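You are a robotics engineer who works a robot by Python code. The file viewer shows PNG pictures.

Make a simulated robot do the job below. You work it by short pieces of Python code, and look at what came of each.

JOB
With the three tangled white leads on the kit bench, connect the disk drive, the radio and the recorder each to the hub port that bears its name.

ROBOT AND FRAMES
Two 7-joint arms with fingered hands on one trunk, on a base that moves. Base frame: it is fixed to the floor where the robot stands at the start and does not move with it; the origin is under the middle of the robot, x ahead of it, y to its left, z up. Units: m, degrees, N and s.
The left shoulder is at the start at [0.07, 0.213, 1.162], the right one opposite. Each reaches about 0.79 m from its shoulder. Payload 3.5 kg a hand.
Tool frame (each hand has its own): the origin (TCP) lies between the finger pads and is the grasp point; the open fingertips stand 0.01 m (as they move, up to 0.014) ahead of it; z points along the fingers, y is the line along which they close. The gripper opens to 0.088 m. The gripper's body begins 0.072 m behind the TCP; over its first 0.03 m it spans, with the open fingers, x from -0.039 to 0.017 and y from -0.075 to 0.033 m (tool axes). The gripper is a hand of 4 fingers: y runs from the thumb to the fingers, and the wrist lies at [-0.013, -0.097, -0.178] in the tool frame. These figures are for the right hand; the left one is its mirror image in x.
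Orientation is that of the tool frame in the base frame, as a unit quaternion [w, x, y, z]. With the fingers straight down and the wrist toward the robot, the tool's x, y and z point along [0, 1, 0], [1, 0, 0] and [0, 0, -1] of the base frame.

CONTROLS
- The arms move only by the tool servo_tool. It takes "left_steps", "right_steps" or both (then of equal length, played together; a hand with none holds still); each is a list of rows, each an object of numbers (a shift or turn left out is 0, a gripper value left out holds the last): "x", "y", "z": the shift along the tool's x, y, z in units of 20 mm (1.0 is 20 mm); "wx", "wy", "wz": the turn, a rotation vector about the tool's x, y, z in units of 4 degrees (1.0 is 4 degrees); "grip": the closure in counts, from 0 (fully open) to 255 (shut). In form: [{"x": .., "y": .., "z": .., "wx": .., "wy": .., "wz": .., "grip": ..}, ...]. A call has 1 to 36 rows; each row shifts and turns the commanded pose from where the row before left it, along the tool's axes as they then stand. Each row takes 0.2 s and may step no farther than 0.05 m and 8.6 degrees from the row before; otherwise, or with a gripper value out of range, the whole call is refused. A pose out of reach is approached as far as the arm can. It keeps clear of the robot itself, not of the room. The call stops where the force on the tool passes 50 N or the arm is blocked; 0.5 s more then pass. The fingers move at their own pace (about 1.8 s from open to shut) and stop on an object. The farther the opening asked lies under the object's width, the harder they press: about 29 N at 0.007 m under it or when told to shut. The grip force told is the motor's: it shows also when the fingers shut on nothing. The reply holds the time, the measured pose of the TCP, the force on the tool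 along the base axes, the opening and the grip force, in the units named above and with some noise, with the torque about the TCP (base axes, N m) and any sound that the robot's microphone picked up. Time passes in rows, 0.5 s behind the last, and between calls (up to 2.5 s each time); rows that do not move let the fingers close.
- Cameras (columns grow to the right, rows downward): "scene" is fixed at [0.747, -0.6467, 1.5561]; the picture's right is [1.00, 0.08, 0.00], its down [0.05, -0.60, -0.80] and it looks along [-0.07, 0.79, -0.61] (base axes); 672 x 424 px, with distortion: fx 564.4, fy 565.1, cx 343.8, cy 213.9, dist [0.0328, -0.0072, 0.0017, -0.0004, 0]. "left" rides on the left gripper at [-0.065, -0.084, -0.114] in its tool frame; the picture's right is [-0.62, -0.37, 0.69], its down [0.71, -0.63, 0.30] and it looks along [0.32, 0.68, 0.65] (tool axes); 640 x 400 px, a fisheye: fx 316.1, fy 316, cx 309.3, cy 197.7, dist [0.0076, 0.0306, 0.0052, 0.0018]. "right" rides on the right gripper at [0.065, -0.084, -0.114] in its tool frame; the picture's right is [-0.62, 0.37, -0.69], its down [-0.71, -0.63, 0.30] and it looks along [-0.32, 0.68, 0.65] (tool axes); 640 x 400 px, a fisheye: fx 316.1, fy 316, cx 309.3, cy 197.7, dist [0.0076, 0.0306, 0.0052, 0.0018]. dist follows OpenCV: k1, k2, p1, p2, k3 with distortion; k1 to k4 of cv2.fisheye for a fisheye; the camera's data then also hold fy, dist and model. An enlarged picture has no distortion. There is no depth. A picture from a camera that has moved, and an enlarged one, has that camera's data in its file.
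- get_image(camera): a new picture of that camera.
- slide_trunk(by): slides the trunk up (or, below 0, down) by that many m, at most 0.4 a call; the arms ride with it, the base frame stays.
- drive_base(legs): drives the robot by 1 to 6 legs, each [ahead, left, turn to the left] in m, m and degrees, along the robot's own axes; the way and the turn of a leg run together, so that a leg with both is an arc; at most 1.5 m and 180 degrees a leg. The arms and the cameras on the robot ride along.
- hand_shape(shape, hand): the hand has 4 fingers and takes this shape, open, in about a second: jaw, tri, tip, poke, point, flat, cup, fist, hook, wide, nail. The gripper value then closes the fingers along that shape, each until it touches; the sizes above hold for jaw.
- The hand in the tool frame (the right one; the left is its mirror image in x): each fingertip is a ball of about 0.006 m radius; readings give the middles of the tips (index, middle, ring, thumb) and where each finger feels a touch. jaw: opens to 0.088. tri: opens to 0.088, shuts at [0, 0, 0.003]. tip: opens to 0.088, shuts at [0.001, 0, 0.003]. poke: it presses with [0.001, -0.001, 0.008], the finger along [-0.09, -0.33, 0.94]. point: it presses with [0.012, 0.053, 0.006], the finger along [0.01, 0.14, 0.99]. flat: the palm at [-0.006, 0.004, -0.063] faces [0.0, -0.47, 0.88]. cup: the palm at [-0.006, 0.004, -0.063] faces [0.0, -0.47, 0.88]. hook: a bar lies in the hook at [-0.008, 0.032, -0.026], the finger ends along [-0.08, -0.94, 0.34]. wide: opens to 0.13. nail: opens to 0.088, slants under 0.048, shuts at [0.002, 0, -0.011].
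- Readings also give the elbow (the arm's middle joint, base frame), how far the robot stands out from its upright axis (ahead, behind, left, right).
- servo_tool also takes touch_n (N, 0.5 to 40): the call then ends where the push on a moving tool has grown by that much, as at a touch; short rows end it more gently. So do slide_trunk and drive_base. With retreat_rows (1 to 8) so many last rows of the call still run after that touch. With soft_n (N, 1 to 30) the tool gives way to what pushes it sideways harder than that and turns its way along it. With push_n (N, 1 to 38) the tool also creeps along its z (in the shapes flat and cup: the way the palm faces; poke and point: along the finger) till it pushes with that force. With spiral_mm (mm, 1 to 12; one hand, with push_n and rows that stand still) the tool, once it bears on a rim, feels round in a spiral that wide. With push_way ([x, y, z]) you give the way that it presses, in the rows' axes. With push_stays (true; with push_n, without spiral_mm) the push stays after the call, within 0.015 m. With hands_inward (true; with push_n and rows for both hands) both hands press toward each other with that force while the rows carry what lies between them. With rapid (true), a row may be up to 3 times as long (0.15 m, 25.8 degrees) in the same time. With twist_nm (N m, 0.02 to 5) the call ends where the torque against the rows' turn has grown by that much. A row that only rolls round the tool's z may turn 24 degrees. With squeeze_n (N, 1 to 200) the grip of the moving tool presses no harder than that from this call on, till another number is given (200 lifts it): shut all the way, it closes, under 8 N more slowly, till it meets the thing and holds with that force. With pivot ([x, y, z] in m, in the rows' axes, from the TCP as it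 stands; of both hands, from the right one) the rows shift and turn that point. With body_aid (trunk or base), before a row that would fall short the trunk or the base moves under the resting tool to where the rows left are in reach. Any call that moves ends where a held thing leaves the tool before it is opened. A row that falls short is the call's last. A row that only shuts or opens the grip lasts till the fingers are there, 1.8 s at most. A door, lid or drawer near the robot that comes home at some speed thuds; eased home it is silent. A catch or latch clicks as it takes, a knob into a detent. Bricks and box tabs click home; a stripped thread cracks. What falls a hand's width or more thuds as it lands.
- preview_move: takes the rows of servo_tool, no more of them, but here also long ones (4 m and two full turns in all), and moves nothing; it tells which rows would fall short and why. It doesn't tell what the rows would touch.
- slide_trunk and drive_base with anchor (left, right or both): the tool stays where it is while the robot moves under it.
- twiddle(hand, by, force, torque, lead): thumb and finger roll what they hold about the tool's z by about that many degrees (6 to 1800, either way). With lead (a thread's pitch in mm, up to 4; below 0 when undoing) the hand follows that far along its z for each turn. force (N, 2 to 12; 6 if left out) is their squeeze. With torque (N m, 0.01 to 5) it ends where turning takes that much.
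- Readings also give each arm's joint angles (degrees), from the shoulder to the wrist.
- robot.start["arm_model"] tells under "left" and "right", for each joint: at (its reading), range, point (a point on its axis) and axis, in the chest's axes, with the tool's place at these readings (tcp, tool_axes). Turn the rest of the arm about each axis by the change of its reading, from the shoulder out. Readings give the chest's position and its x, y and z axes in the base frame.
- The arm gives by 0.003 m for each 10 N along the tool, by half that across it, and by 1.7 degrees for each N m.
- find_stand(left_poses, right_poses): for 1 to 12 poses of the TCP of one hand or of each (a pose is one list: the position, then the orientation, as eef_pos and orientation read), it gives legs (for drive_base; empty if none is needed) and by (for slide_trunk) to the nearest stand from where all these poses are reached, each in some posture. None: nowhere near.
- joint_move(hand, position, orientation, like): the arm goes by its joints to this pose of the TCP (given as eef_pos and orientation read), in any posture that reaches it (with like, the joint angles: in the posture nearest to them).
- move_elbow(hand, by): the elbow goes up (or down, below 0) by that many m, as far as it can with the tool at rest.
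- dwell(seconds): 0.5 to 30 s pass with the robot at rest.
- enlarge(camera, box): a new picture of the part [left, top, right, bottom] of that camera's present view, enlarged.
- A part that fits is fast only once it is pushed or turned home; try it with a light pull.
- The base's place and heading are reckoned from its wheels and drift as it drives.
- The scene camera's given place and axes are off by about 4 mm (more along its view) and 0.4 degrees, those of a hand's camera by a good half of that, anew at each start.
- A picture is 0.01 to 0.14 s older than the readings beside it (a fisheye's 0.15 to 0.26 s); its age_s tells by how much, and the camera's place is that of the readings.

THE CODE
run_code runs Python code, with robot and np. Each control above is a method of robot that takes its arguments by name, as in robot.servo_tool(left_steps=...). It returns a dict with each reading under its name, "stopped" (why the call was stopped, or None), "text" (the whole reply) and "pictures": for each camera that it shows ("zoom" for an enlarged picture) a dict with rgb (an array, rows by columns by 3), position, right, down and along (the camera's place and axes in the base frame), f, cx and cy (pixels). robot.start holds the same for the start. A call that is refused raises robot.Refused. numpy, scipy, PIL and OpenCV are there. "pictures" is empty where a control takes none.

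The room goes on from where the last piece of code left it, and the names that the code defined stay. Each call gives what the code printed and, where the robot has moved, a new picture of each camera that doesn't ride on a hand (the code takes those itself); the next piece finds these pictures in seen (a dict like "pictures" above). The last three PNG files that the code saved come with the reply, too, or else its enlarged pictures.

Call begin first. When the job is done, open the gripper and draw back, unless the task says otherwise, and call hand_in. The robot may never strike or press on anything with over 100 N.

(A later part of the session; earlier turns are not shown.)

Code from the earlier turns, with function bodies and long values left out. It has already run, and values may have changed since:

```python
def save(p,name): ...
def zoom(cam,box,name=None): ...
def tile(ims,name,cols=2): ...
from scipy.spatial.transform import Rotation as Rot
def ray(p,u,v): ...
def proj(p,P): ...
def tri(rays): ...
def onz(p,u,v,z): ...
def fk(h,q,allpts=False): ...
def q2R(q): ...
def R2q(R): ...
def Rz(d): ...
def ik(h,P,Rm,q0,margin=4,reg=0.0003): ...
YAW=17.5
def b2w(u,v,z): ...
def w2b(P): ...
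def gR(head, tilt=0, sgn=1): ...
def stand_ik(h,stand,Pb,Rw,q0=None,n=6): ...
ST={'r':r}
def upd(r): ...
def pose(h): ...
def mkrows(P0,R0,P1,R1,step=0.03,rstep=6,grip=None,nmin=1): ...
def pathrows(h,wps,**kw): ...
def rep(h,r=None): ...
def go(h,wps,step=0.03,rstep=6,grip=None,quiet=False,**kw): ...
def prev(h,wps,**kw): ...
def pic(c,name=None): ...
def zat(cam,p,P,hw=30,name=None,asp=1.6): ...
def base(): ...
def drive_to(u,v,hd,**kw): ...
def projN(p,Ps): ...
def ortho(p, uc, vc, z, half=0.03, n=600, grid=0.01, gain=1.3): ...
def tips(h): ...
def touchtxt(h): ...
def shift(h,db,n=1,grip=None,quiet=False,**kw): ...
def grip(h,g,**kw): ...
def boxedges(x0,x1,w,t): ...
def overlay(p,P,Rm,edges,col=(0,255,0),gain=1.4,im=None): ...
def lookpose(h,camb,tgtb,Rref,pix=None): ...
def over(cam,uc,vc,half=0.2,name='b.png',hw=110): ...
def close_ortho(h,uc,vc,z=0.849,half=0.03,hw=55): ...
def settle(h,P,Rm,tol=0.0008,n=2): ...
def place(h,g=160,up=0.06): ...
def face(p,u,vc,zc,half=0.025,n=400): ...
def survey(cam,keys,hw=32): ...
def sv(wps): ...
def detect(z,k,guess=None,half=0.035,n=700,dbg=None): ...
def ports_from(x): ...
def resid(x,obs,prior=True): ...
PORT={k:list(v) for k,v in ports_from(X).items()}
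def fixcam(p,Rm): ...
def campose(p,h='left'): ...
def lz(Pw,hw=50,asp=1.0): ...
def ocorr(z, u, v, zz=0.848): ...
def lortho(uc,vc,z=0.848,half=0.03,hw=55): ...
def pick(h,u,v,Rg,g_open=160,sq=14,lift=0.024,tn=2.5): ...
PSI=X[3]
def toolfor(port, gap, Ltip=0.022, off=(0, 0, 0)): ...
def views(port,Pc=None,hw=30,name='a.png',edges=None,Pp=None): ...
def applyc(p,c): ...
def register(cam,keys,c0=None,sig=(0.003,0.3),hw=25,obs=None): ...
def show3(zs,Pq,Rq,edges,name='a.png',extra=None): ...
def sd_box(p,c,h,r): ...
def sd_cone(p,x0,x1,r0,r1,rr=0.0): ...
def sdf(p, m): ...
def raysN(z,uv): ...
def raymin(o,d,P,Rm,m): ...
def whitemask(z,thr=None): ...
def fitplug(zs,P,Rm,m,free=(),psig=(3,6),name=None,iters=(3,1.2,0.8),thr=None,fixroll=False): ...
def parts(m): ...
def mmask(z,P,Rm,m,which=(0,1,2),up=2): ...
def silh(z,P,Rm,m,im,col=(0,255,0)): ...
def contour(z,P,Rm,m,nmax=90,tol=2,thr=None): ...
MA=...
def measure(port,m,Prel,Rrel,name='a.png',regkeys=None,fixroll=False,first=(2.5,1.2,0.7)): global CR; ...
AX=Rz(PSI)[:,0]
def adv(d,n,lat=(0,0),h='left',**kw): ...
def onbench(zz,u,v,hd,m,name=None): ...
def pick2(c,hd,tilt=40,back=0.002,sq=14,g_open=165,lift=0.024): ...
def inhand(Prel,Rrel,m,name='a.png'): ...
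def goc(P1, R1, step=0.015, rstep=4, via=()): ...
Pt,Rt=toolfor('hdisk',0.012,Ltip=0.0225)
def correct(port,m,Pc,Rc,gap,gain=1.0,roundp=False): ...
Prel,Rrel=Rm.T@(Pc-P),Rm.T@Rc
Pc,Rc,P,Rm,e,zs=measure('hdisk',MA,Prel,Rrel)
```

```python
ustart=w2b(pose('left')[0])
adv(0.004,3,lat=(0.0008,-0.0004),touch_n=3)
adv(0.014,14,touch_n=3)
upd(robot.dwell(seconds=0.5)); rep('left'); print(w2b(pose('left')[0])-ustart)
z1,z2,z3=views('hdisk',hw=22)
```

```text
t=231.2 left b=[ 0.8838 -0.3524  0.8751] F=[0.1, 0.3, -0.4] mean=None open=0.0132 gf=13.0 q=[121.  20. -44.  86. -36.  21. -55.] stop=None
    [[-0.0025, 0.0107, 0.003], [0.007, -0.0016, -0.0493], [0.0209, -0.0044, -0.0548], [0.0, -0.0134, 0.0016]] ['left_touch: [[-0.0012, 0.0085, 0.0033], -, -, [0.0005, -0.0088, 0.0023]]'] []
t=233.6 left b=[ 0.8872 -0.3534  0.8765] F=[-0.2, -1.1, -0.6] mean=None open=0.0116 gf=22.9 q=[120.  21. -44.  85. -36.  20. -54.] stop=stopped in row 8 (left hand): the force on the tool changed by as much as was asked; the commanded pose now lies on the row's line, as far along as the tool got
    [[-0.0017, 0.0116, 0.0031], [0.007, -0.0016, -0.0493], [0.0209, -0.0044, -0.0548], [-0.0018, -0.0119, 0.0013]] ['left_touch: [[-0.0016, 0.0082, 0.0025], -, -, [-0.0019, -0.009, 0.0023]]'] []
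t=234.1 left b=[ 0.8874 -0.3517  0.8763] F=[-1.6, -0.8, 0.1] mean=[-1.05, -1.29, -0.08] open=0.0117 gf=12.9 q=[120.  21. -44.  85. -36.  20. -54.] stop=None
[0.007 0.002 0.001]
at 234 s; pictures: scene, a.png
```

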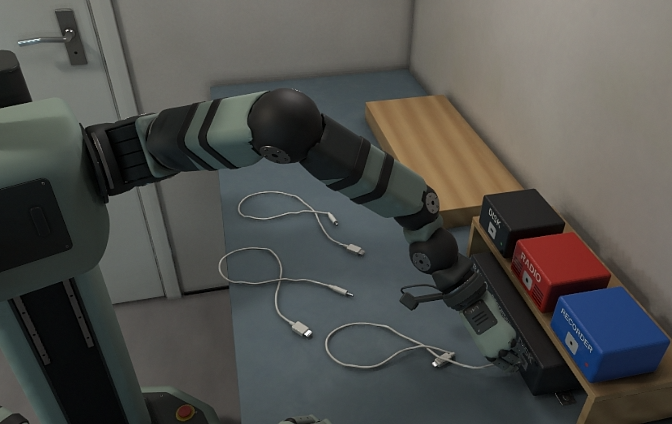

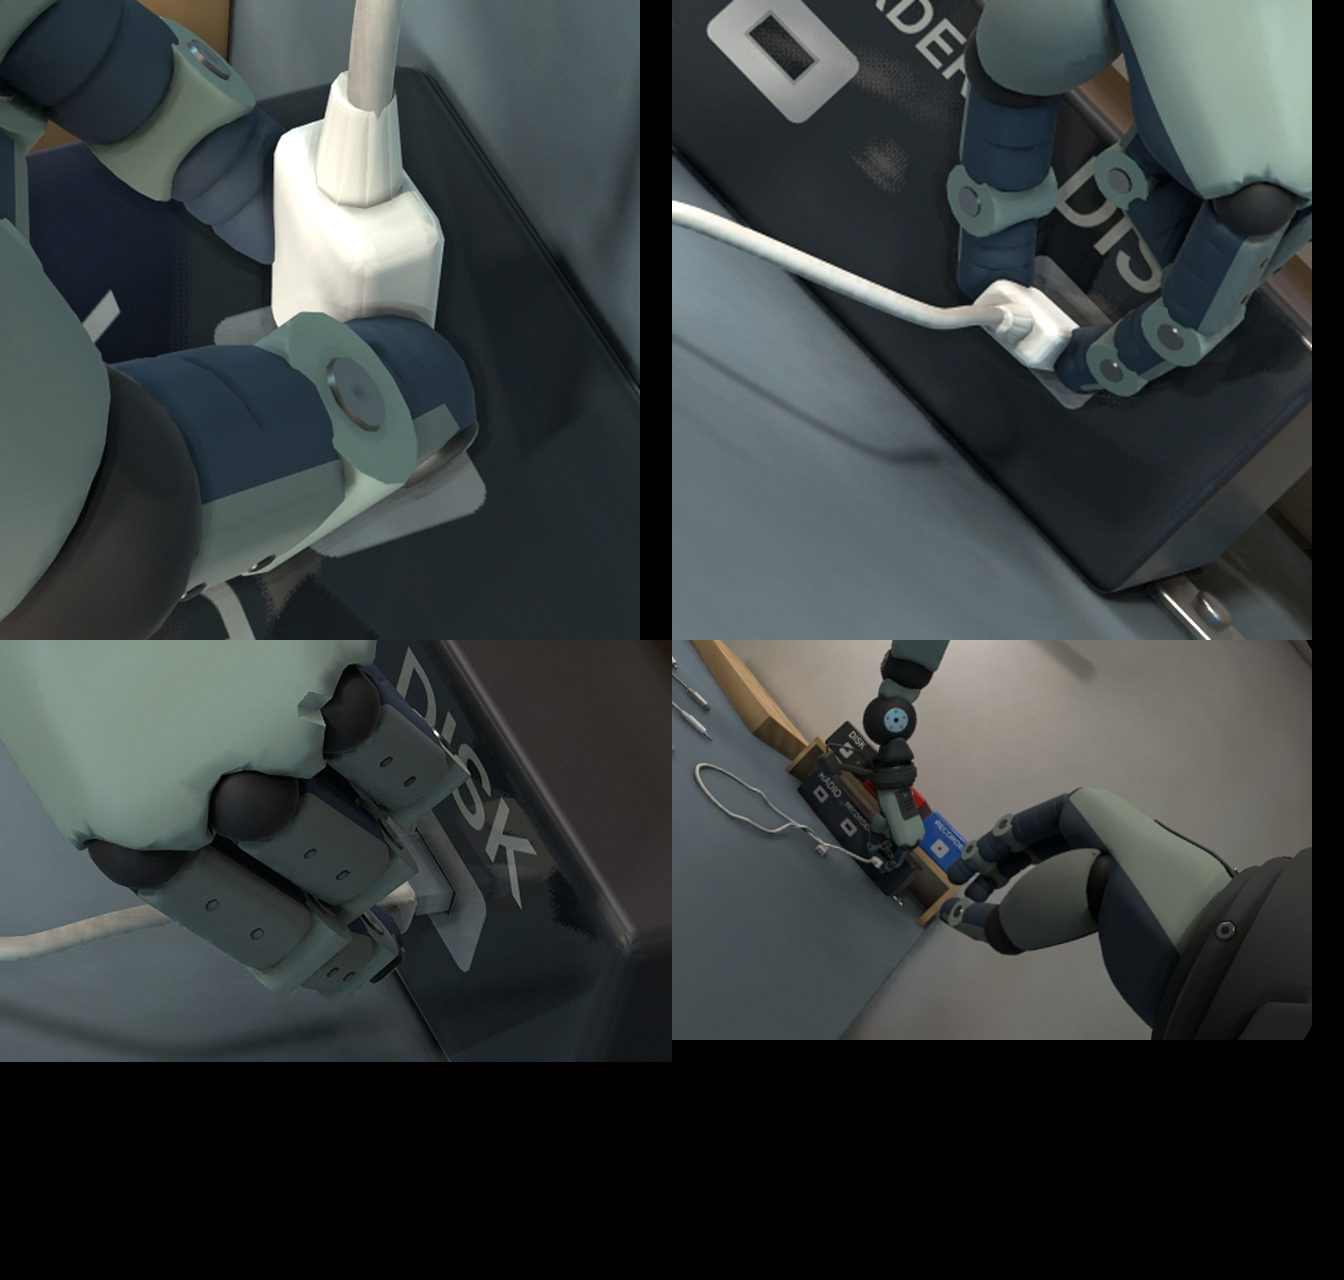

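```python
Pc,Rc,P,Rm,e,zs=measure('hdisk',MA,Prel,Rrel,name='b.png')
adv(0.010,10,touch_n=7)
upd(robot.dwell(seconds=0.5)); rep('left'); print(w2b(pose('left')[0])-ustart)
z1,z2,z3=views('hdisk',hw=22)
```

```text
hradio [-0.   0.2  0.2]
hrec [-0.   0.4  0.1]
disk not found
rec [0.  0.3 0.2]
right [0.0341 1.472  1.3849] [-0.0821  0.276  -0.0205] rms 0.06325910565873222
left only: plug [ 0.8888 -0.3513  0.874 ] yaw,pitch(down+),roll [ 2.9  2.5 -2.1] {}
all: plug [ 0.8877 -0.3517  0.8733] yaw,pitch(down+),roll [ 1.5  2.1 -7.7] {}
right+scene: plug [ 0.8872 -0.3517  0.8731] yaw,pitch(down+),roll [ 2.6  1.7 -2.7] {}
joint: plug [ 0.8871 -0.3516  0.8731] yaw,pitch(down+),roll [ 3.4  2.1 -2.9] {}
tip - port (mm: along, left, up) [1.2 0.7 0.2]  in tool [-4.6 -0.8  1.3] left-only in tool [-2.8 -1.1  1.6]
t=236.1 left b=[ 0.8909 -0.3527  0.8775] F=[-2.7, -1.5, -0.8] mean=None open=0.0109 gf=29.2 q=[120.  22. -45.  84. -37.  19. -54.] stop=stopped in row 7 (left hand): the force on the tool changed by as much as was asked; the commanded pose now lies on the row's line, as far along as the tool got
    [[-0.0017, 0.0116, 0.0031], [0.007, -0.0016, -0.0493], [0.0206, -0.0025, -0.0551], [-0.0006, -0.0119, 0.0021]] ['left_touch: [[-0.0011, 0.0076, 0.0028], -, -, [-0.0008, -0.0084, 0.0019]]'] []
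t=236.6 left b=[ 0.891  -0.3527  0.8774] F=[-3.7, -1.6, 0.5] mean=[-3.75, -1.61, -0.1] open=0.0109 gf=28.9 q=[120.  22. -44.  84. -37.  20. -54.] stop=None
[0.0106 0.001  0.0021]
at 237 s; pictures: scene, b.png, a.png
```

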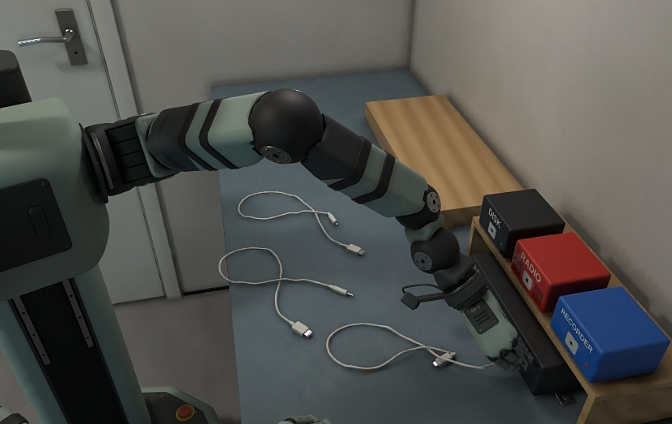

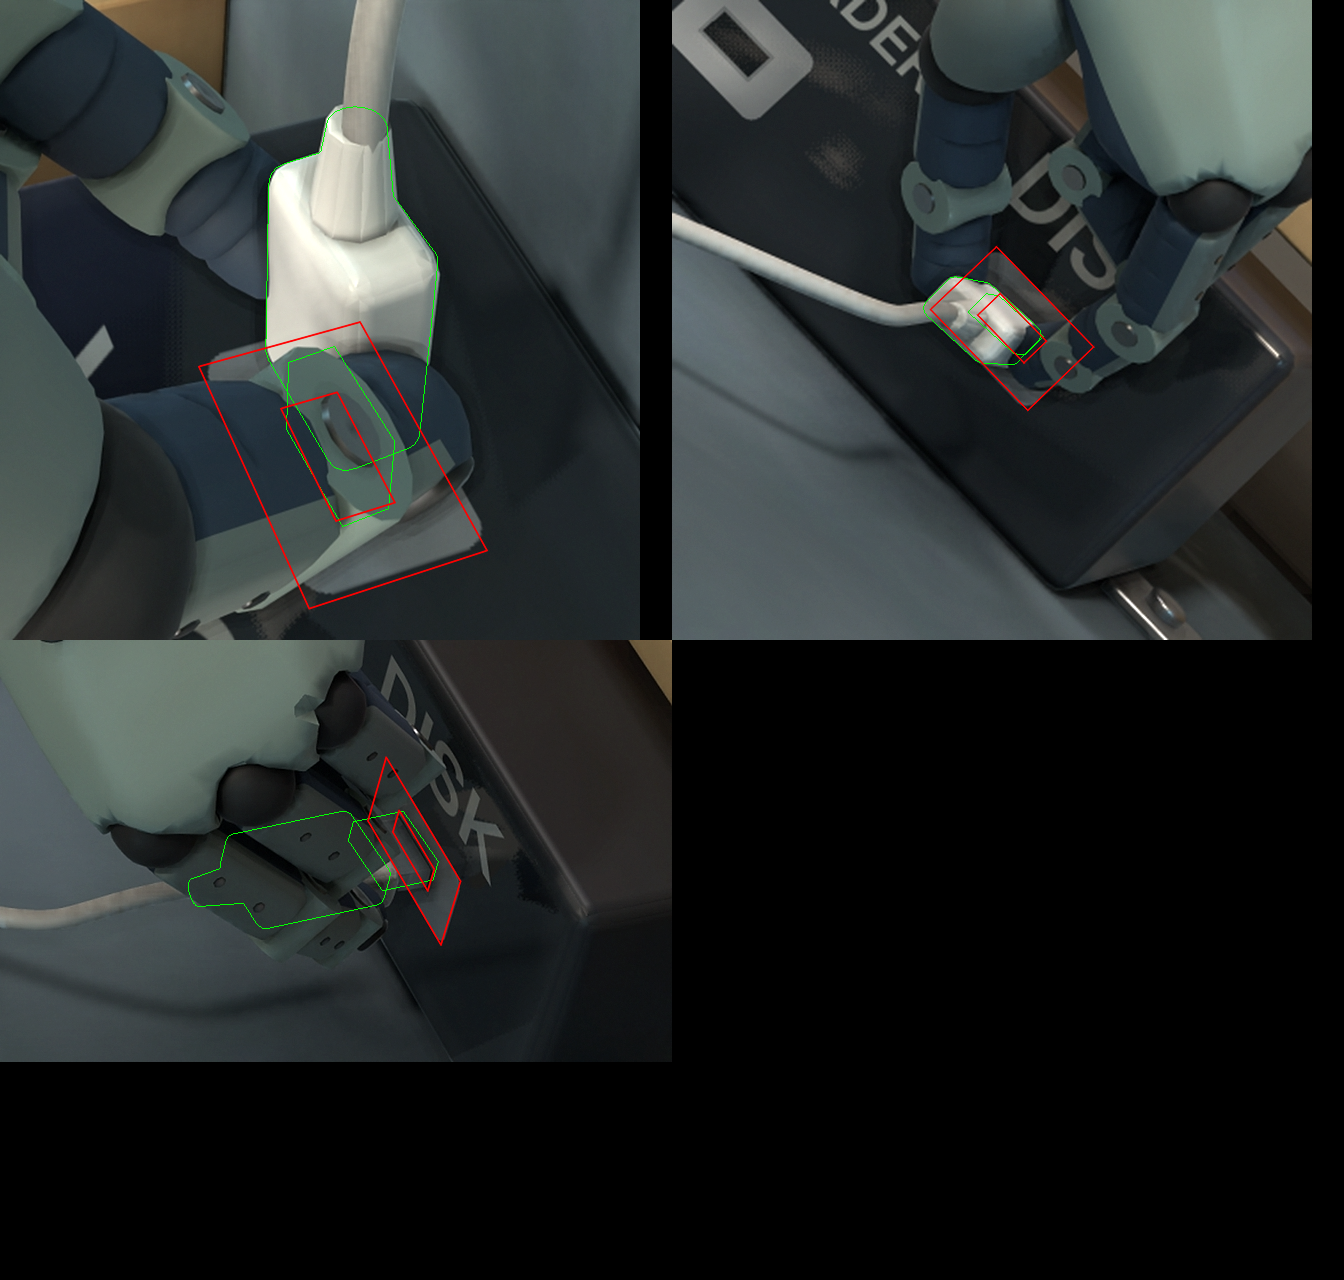

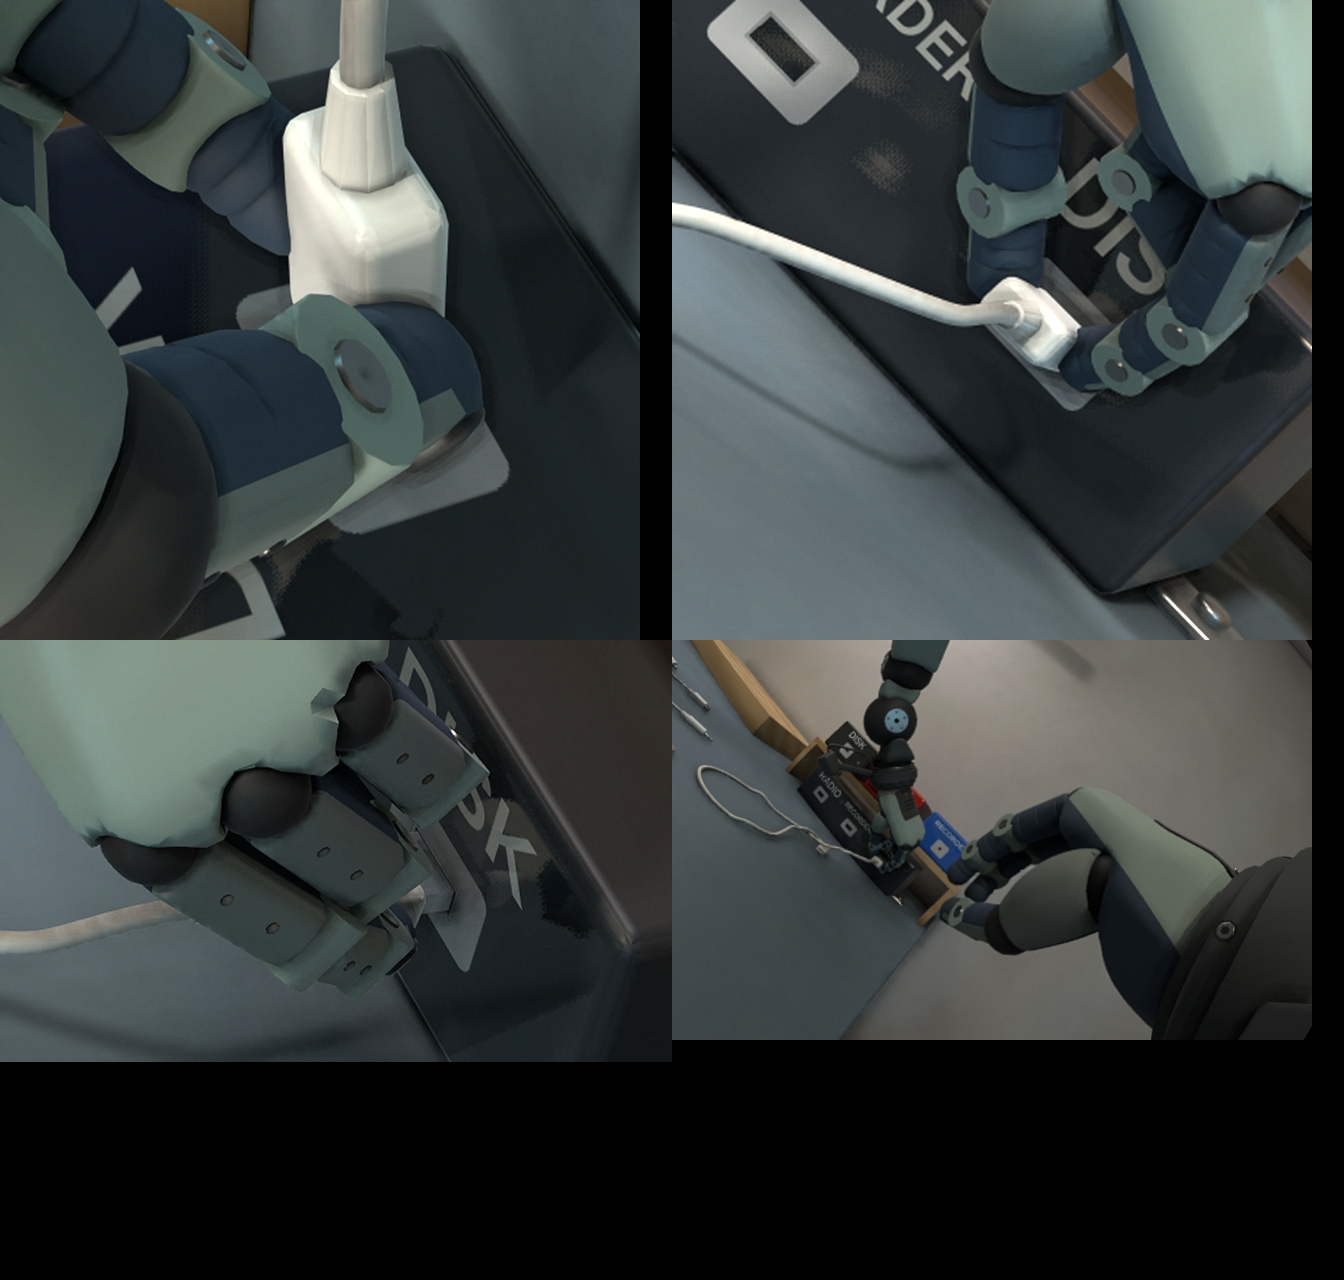

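```python
Prel=np.array([-0.004,-0.001,0.0015])
adv(0.0,2,lat=(0,-0.0025))
upd(robot.dwell(seconds=0.5)); rep('left'); print(w2b(pose('left')[0])-ustart)
Pc,Rc,P,Rm,e,zs=measure('hdisk',MA,Prel,Rm.T@Rc,name='b.png')
```

```text
t=237.2 left b=[ 0.8896 -0.3528  0.8752] F=[-4.4, 0.0, 1.1] mean=None open=0.0109 gf=29.3 q=[120.  22. -44.  84. -37.  20. -54.] stop=None
    [[-0.0017, 0.0116, 0.0031], [0.007, -0.0016, -0.0493], [0.0206, -0.0025, -0.0551], [-0.0006, -0.0119, 0.0021]] ['left_touch: [[-0.001, 0.008, 0.0034], -, -, [-0.0009, -0.009, 0.0021]]'] []
t=237.7 left b=[ 0.8895 -0.3528  0.8751] F=[-4.7, -1.3, 1.3] mean=[-4.03, -0.82, 0.8] open=0.0108 gf=29.4 q=[120.  22. -44.  84. -37.  20. -54.] stop=None
[ 0.0091  0.0009 -0.0002]
hradio [-0.  -0.2 -0.1]
hrec [-0.   0.2 -0.2]
disk not found
rec [-0.  -0.2 -0.2]
right [0.2836 1.2645 1.4496] [-0.097   0.2534  0.0219] rms 0.08449699226157216
left only: plug [ 0.8879 -0.3513  0.8723] yaw,pitch(down+),roll [ 2.2  1.  -0.2] {}
all: plug [ 0.8882 -0.3513  0.8723] yaw,pitch(down+),roll [ 4.2 -0.2  0.1] {}
right+scene: plug [ 0.8879 -0.3518  0.8725] yaw,pitch(down+),roll [ 1.7  0.2 -0.3] {}
joint: plug [ 0.8879 -0.3518  0.8725] yaw,pitch(down+),roll [2.1 0.6 0.2] {}
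tip - port (mm: along, left, up) [ 2.  -0.1  0.2]  in tool [-2.2 -0.4  0.8] left-only in tool [-2.4 -0.9  0.9]
at 238 s; pictures: scene, b.png
```

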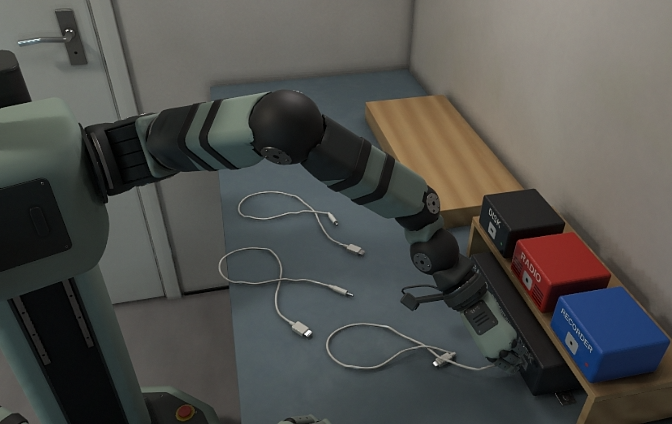

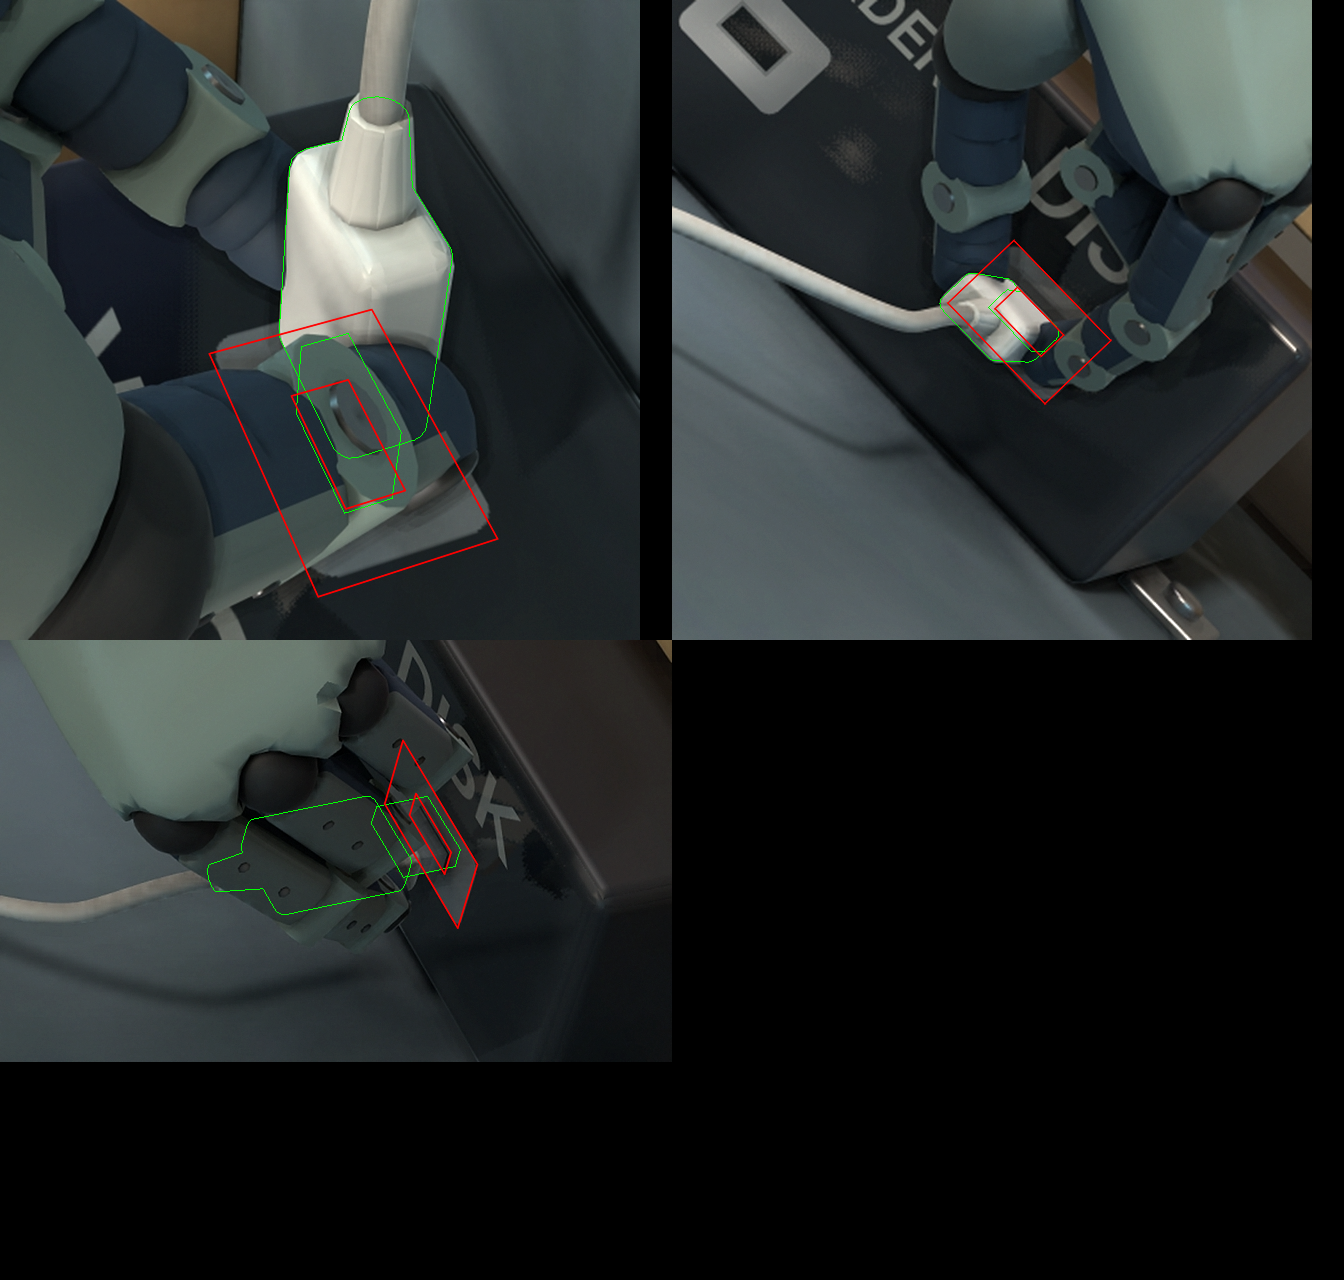

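```python
def creep(nsteps,d=0.001,dz=-0.0003,fmax=12):
    for i in range(nsteps):
        P,Rm=pose('left'); v=Rm.T@b2w(*(AX*d+np.array([0,0,dz])))/0.02
        r=upd(robot.servo_tool(left_steps=[dict(x=float(v[0]),y=float(v[1]),z=float(v[2])),{},{},{}]))
        F=w2b(np.array(r.get('left_mean force',r['left_wrist_force']))); ft=r['left_fingertips']
        print(i,np.round((w2b(pose('left')[0])-ustart)*1000,1),'F',np.round(F,1),ft[0],ft[3],r['left_grasp_force'],r['stopped'],[l for l in r['text'].split('\n') if 'sound' in l or 'click' in l])
        if -F[0]>fmax or r['stopped']: break
creep(10)
z1,z2,z3=views('hdisk',hw=22)
```

```text
0 [ 9.3  0.8 -0.5] F [-5.7  0.4  0.9] [-0.0017, 0.0116, 0.0031] [-0.0006, -0.0119, 0.0021] 29.5 None []
1 [10.8 -0.6 -1.4] F [-7.6  1.   1.1] [-0.0017, 0.0116, 0.0031] [-0.0006, -0.0119, 0.0021] 29.7 None []
2 [11.  -0.4 -1.5] F [-8.2  0.6  1.4] [-0.0017, 0.0116, 0.0031] [-0.0006, -0.0119, 0.0021] 29.5 None []
3 [12.9  0.2 -2.4] F [-9.6  1.2  1.9] [-0.0017, 0.0116, 0.0031] [0.0003, -0.0111, 0.0019] 28.8 None []
4 [13.2  0.2 -2.5] F [-10.8   2.3   2.5] [-0.0017, 0.0116, 0.0031] [0.0003, -0.0111, 0.0019] 29.0 None []
5 [11.7  0.5 -1.8] F [-11.9   2.7   2.6] [-0.0015, 0.01, 0.0029] [0.0003, -0.0111, 0.0019] 28.8 None []
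6 [12.   0.4 -1.8] F [-13.4   3.3   3.5] [-0.002, 0.0103, 0.003] [0.0003, -0.0111, 0.0019] 28.8 None []
at 244 s; pictures: scene, a.png
```

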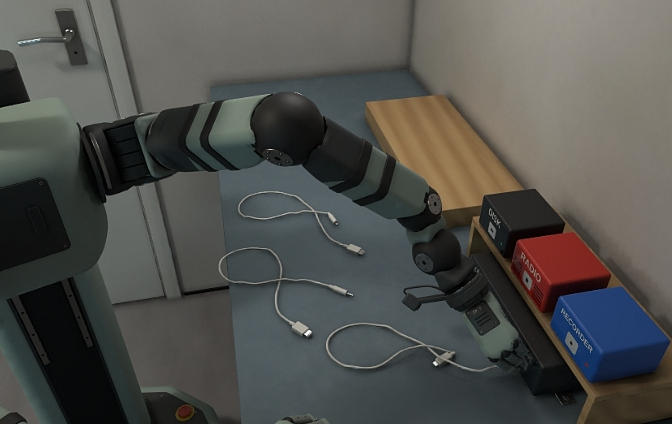

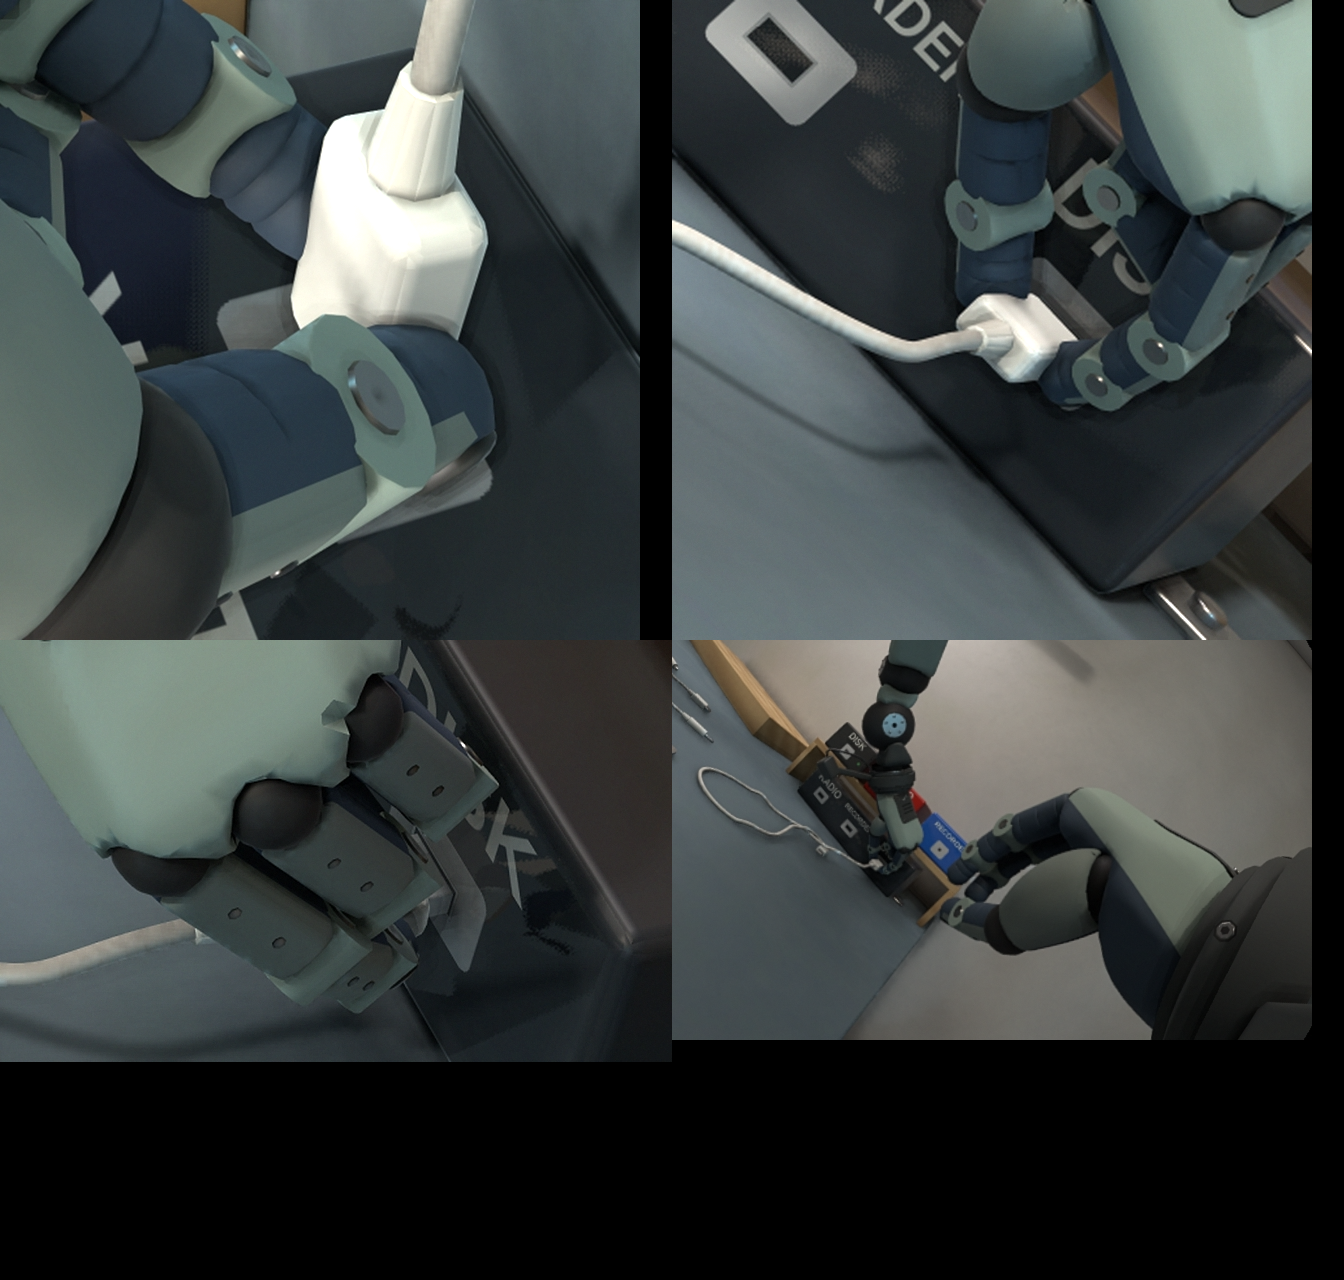

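```python
adv(-0.004,4,lat=(0.0005,0.002))
upd(robot.dwell(seconds=0.5)); rep('left'); print(w2b(pose('left')[0])-ustart, w2b(np.array(ST['r']['left_mean force'])))
Pc,Rc,P,Rm,e,zs=measure('hdisk',MA,Prel,Rm.T@Rc,name='b.png')
zz=zoom('scene',[505,345,535,372],'a.png')
```

```text
t=245.1 left b=[ 0.8917 -0.3527  0.8739] F=[-7.2, -1.9, 1.5] mean=None open=0.0112 gf=28.8 q=[119.  22. -44.  83. -37.  20. -54.] stop=None
    [[-0.0011, 0.0116, 0.0035], [0.007, -0.0016, -0.0493], [0.0206, -0.0025, -0.0551], [0.0003, -0.0111, 0.0019]] ['left_touch: [[-0.0005, 0.0082, 0.0031], -, -, [-0.0003, -0.0089, 0.0018]]'] []
t=245.7 left b=[ 0.8917 -0.3527  0.8739] F=[-7.9, -0.9, 1.7] mean=[-7.71, -1.55, 1.85] open=0.0112 gf=28.7 q=[119.  22. -44.  83. -37.  20. -54.] stop=None
[ 0.0113  0.001  -0.0014] [-7.8193  0.8402  1.85  ]
hradio [-0.   0.7 -2.1]
hrec [-0.   0.7 -2.1]
disk not found
rec [-0.   0.6 -1.7]
right [0.56   1.0108 2.1478] [ 0.0256  0.1798 -0.0107] rms 0.052326940839010995
left only: plug [ 0.8912 -0.3506  0.8709] yaw,pitch(down+),roll [ 0.1 -3.2 -0.5] {}
all: plug [ 0.8909 -0.3505  0.8709] yaw,pitch(down+),roll [-0.9 -3.8  0. ] {}
right+scene: plug [ 0.8901 -0.3505  0.8709] yaw,pitch(down+),roll [-0.1 -3.9 -0.2] {}
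joint: plug [ 0.8902 -0.3506  0.8709] yaw,pitch(down+),roll [-0.4 -3.4  0.7] {}
tip - port (mm: along, left, up) [4.3 0.2 0.2]  in tool [-3.5 -1.2  0.2] left-only in tool [-2.7 -1.3  0.8]
at 246 s; pictures: scene, b.png, a.png
```

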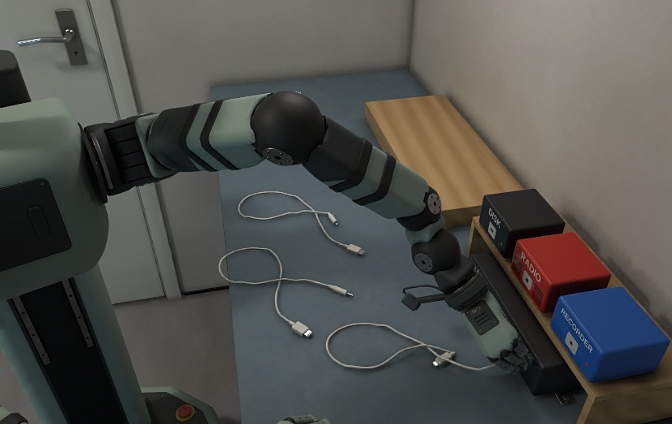

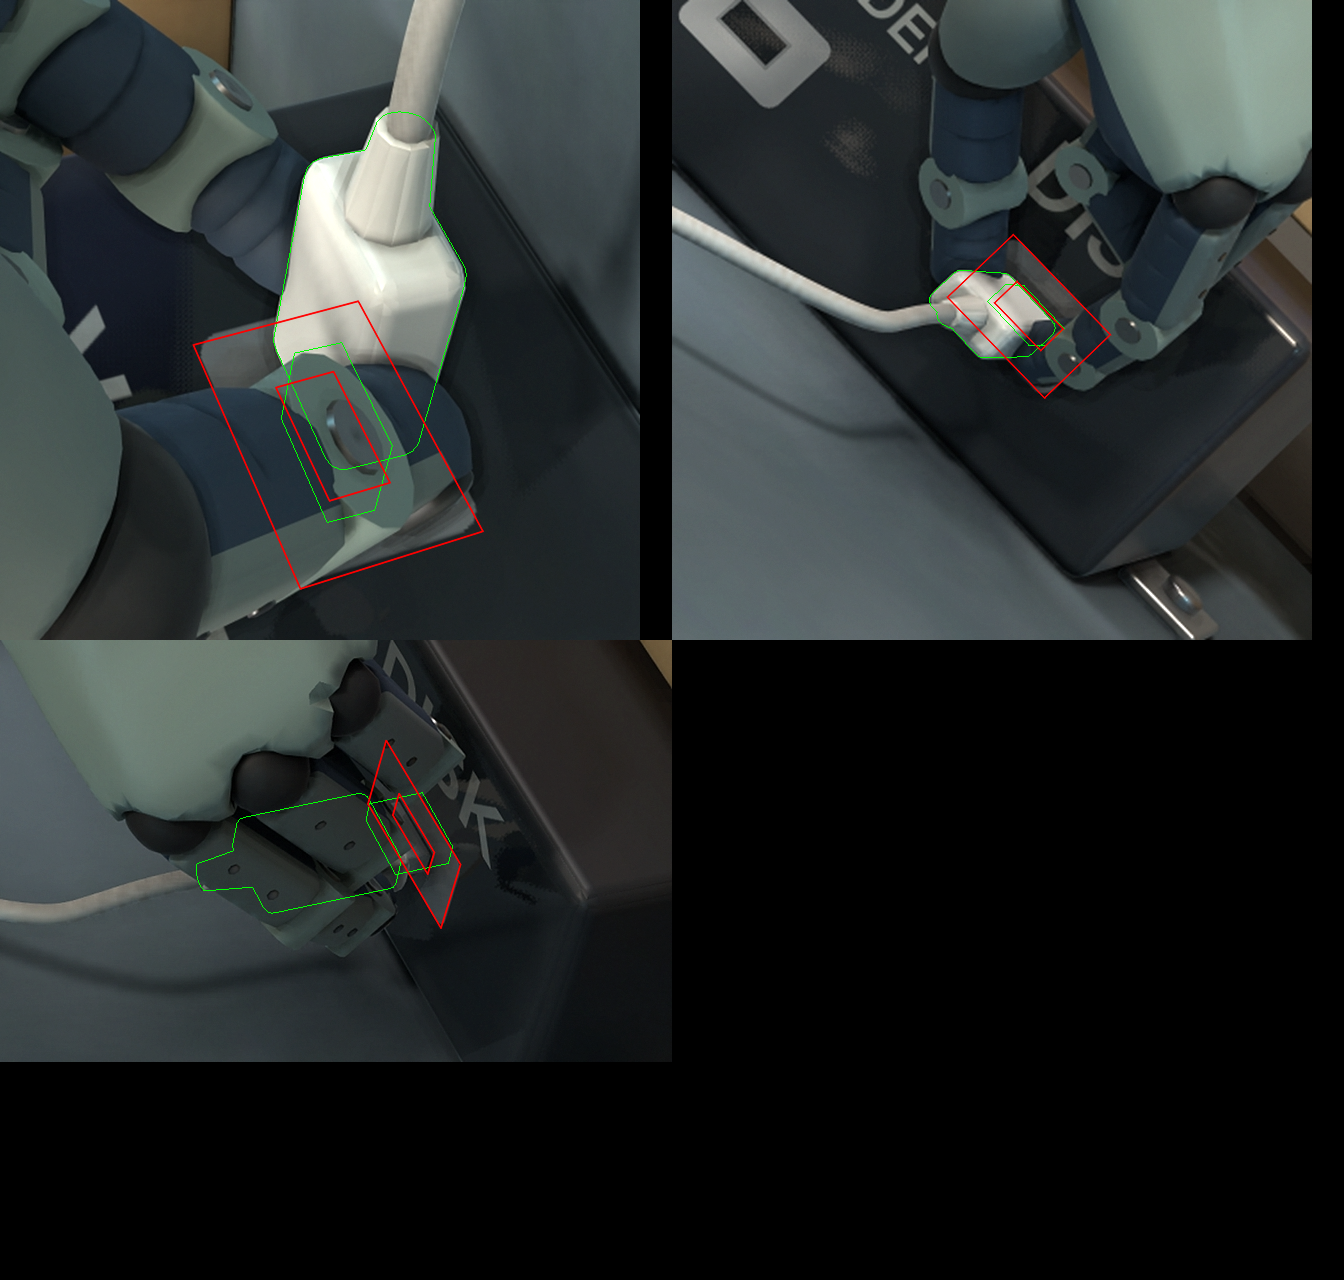

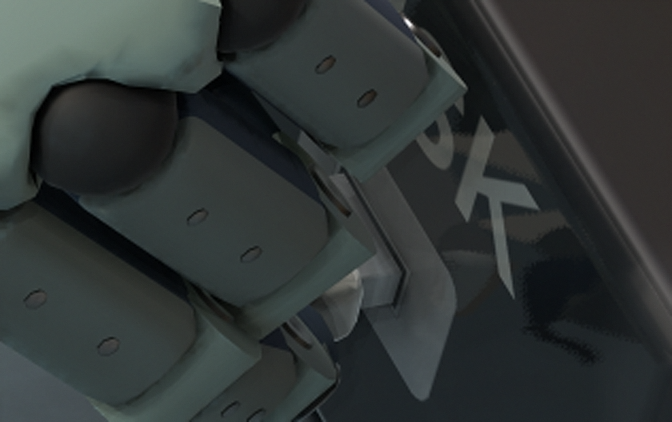

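```python
def meanF():
    r=ST['r']; return Rz(YAW+PSI).T@np.array(r.get('left_mean force') or r['left_wrist_force'])
def sounds(r): return [l for l in r['text'].split('\n') if 'sound' in l or 'click' in l or 'heard' in l]
def creep(nsteps,d=0.001,k=0.0005,fmax=16):
    for i in range(nsteps):
        F=meanF(); lat=np.clip(F[1:]*k,-0.001,0.001)
        dd=d if np.abs(F[1:]).max()<1.5 else 0.0
        P,Rm=pose('left'); v=Rm.T@b2w(*(AX*dd+np.r_[0,lat]))/0.02
        r=upd(robot.servo_tool(left_steps=[dict(x=float(v[0]),y=float(v[1]),z=float(v[2])),{},{},{}]))
        F=meanF(); ft=r['left_fingertips']
        print(i,np.round((w2b(pose('left')[0])-ustart)*1000,1),'cam',np.round(w2b(campose(pic('left'))[0])*1000,1),'F',np.round(F,1),ft[0],ft[3],r['left_grasp_force'],r['stopped'],sounds(r))
        if -F[0]>fmax or r['stopped']: break
creep(14)
Pc,Rc,P,Rm,e,zs=measure('hdisk',MA,Prel,Rm.T@Rz(YAW+PSI),name='b.png')
zz=zoom('scene',[505,345,535,372],'a.png')
```

```text
0 [11.6  2.  -2.3] cam [ 893.4 -350.   875.1] F [-6.5  0.4  0.6] [-0.0011, 0.0116, 0.0035] [0.0007, -0.0115, 0.0026] 28.8 None []
1 [11.8  1.6 -1.9] cam [ 892.9 -350.7  874.8] F [-7.5  0.2  0.3] [-0.0008, 0.0102, 0.003] [0.0004, -0.0116, 0.0021] 28.9 None []
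2 [12.6  1.2 -0.8] cam [ 893.3 -351.4  874.3] F [-8.9  0.1  0.5] [-0.0008, 0.0102, 0.003] [0.0004, -0.0116, 0.0021] 28.8 None []
3 [13.1  0.9 -0.3] cam [ 894.2 -352.5  875.2] F [-9.   0.7  1. ] [-0.0008, 0.0102, 0.003] [-0.0003, -0.0112, 0.0019] 29.2 None []
4 [14.4  0.6  2.1] cam [ 894.5 -352.4  875.5] F [-9.6 -0.1  0.4] [-0.0008, 0.0102, 0.003] [-0.0003, -0.0112, 0.0019] 28.8 None []
5 [15.9  2.   1.1] cam [ 896.5 -350.7  875.4] F [-9.6  0.2  0.4] [-0.0008, 0.0102, 0.003] [-0.0003, -0.0112, 0.0019] 28.5 None []
6 [16.2  2.   1.4] cam [ 896.7 -350.7  875.8] F [-10.2  -0.   -0.2] [-0.0008, 0.0102, 0.003] [-0.0003, -0.0112, 0.0019] 29.0 None []
7 [17.2  1.8  0.6] cam [ 898.4 -352.1  876. ] F [-9.8  0.2  0.5] [-0.0008, 0.0102, 0.003] [-0.0003, -0.0112, 0.0019] 29.5 None ['heard: snap']
8 [17.5  1.7  0.9] cam [ 898.8 -352.1  876.3] F [-11.7  -0.1  -0.3] [-0.0008, 0.0102, 0.003] [-0.0003, -0.0112, 0.0019] 28.4 None []
9 [17.6  1.7  0.9] cam [ 898.8 -352.   877. ] F [-11.9   0.5  -0.8] [-0.0008, 0.0102, 0.003] [-0.0003, -0.0112, 0.0019] 28.6 None []
10 [17.7  0.7  0.5] cam [ 899.  -352.   876.6] F [-13.6  -0.3  -0.2] [-0.0013, 0.0112, 0.0023] [-0.0003, -0.0112, 0.0019] 29.8 None []
11 [18.   0.6  0.3] cam [ 898.5 -351.4  875.1] F [-15.1   0.9   0.2] [-0.0007, 0.0098, 0.0028] [-0.0003, -0.0112, 0.0019] 29.1 None []
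12 [17.8  0.6  0.6] cam [ 898.7 -351.4  875.3] F [-17.    1.   -0.4] [-0.0007, 0.0098, 0.0028] [-0.0003, -0.0112, 0.0019] 28.7 None []
hradio [-0.  -0.8  1.3]
hrec [-0.  -0.5  1.1]
disk not found
rec [-0.  -0.3  0.8]
right [-0.0912  0.4927  1.9572] [-0.0719  0.2094  0.0468] rms 0.03479253457066694
left only: plug [ 0.8958 -0.3508  0.8722] yaw,pitch(down+),roll [ 2.   3.3 -0.3] {}
all: plug [ 0.8953 -0.3499  0.8727] yaw,pitch(down+),roll [5.9 1.3 0.3] {}
right+scene: plug [ 0.8948 -0.3507  0.873 ] yaw,pitch(down+),roll [ 1.8  2.6 -0.3] {}
joint: plug [ 0.8949 -0.3508  0.873 ] yaw,pitch(down+),roll [ 2.   3.1 -0.4] {}
tip - port (mm: along, left, up) [ 9.   0.8 -0.2]  in tool [-4.4 -0.7 -0.6] left-only in tool [-4.2 -0.7  0.6]
at 258 s; pictures: scene, b.png, a.png
```

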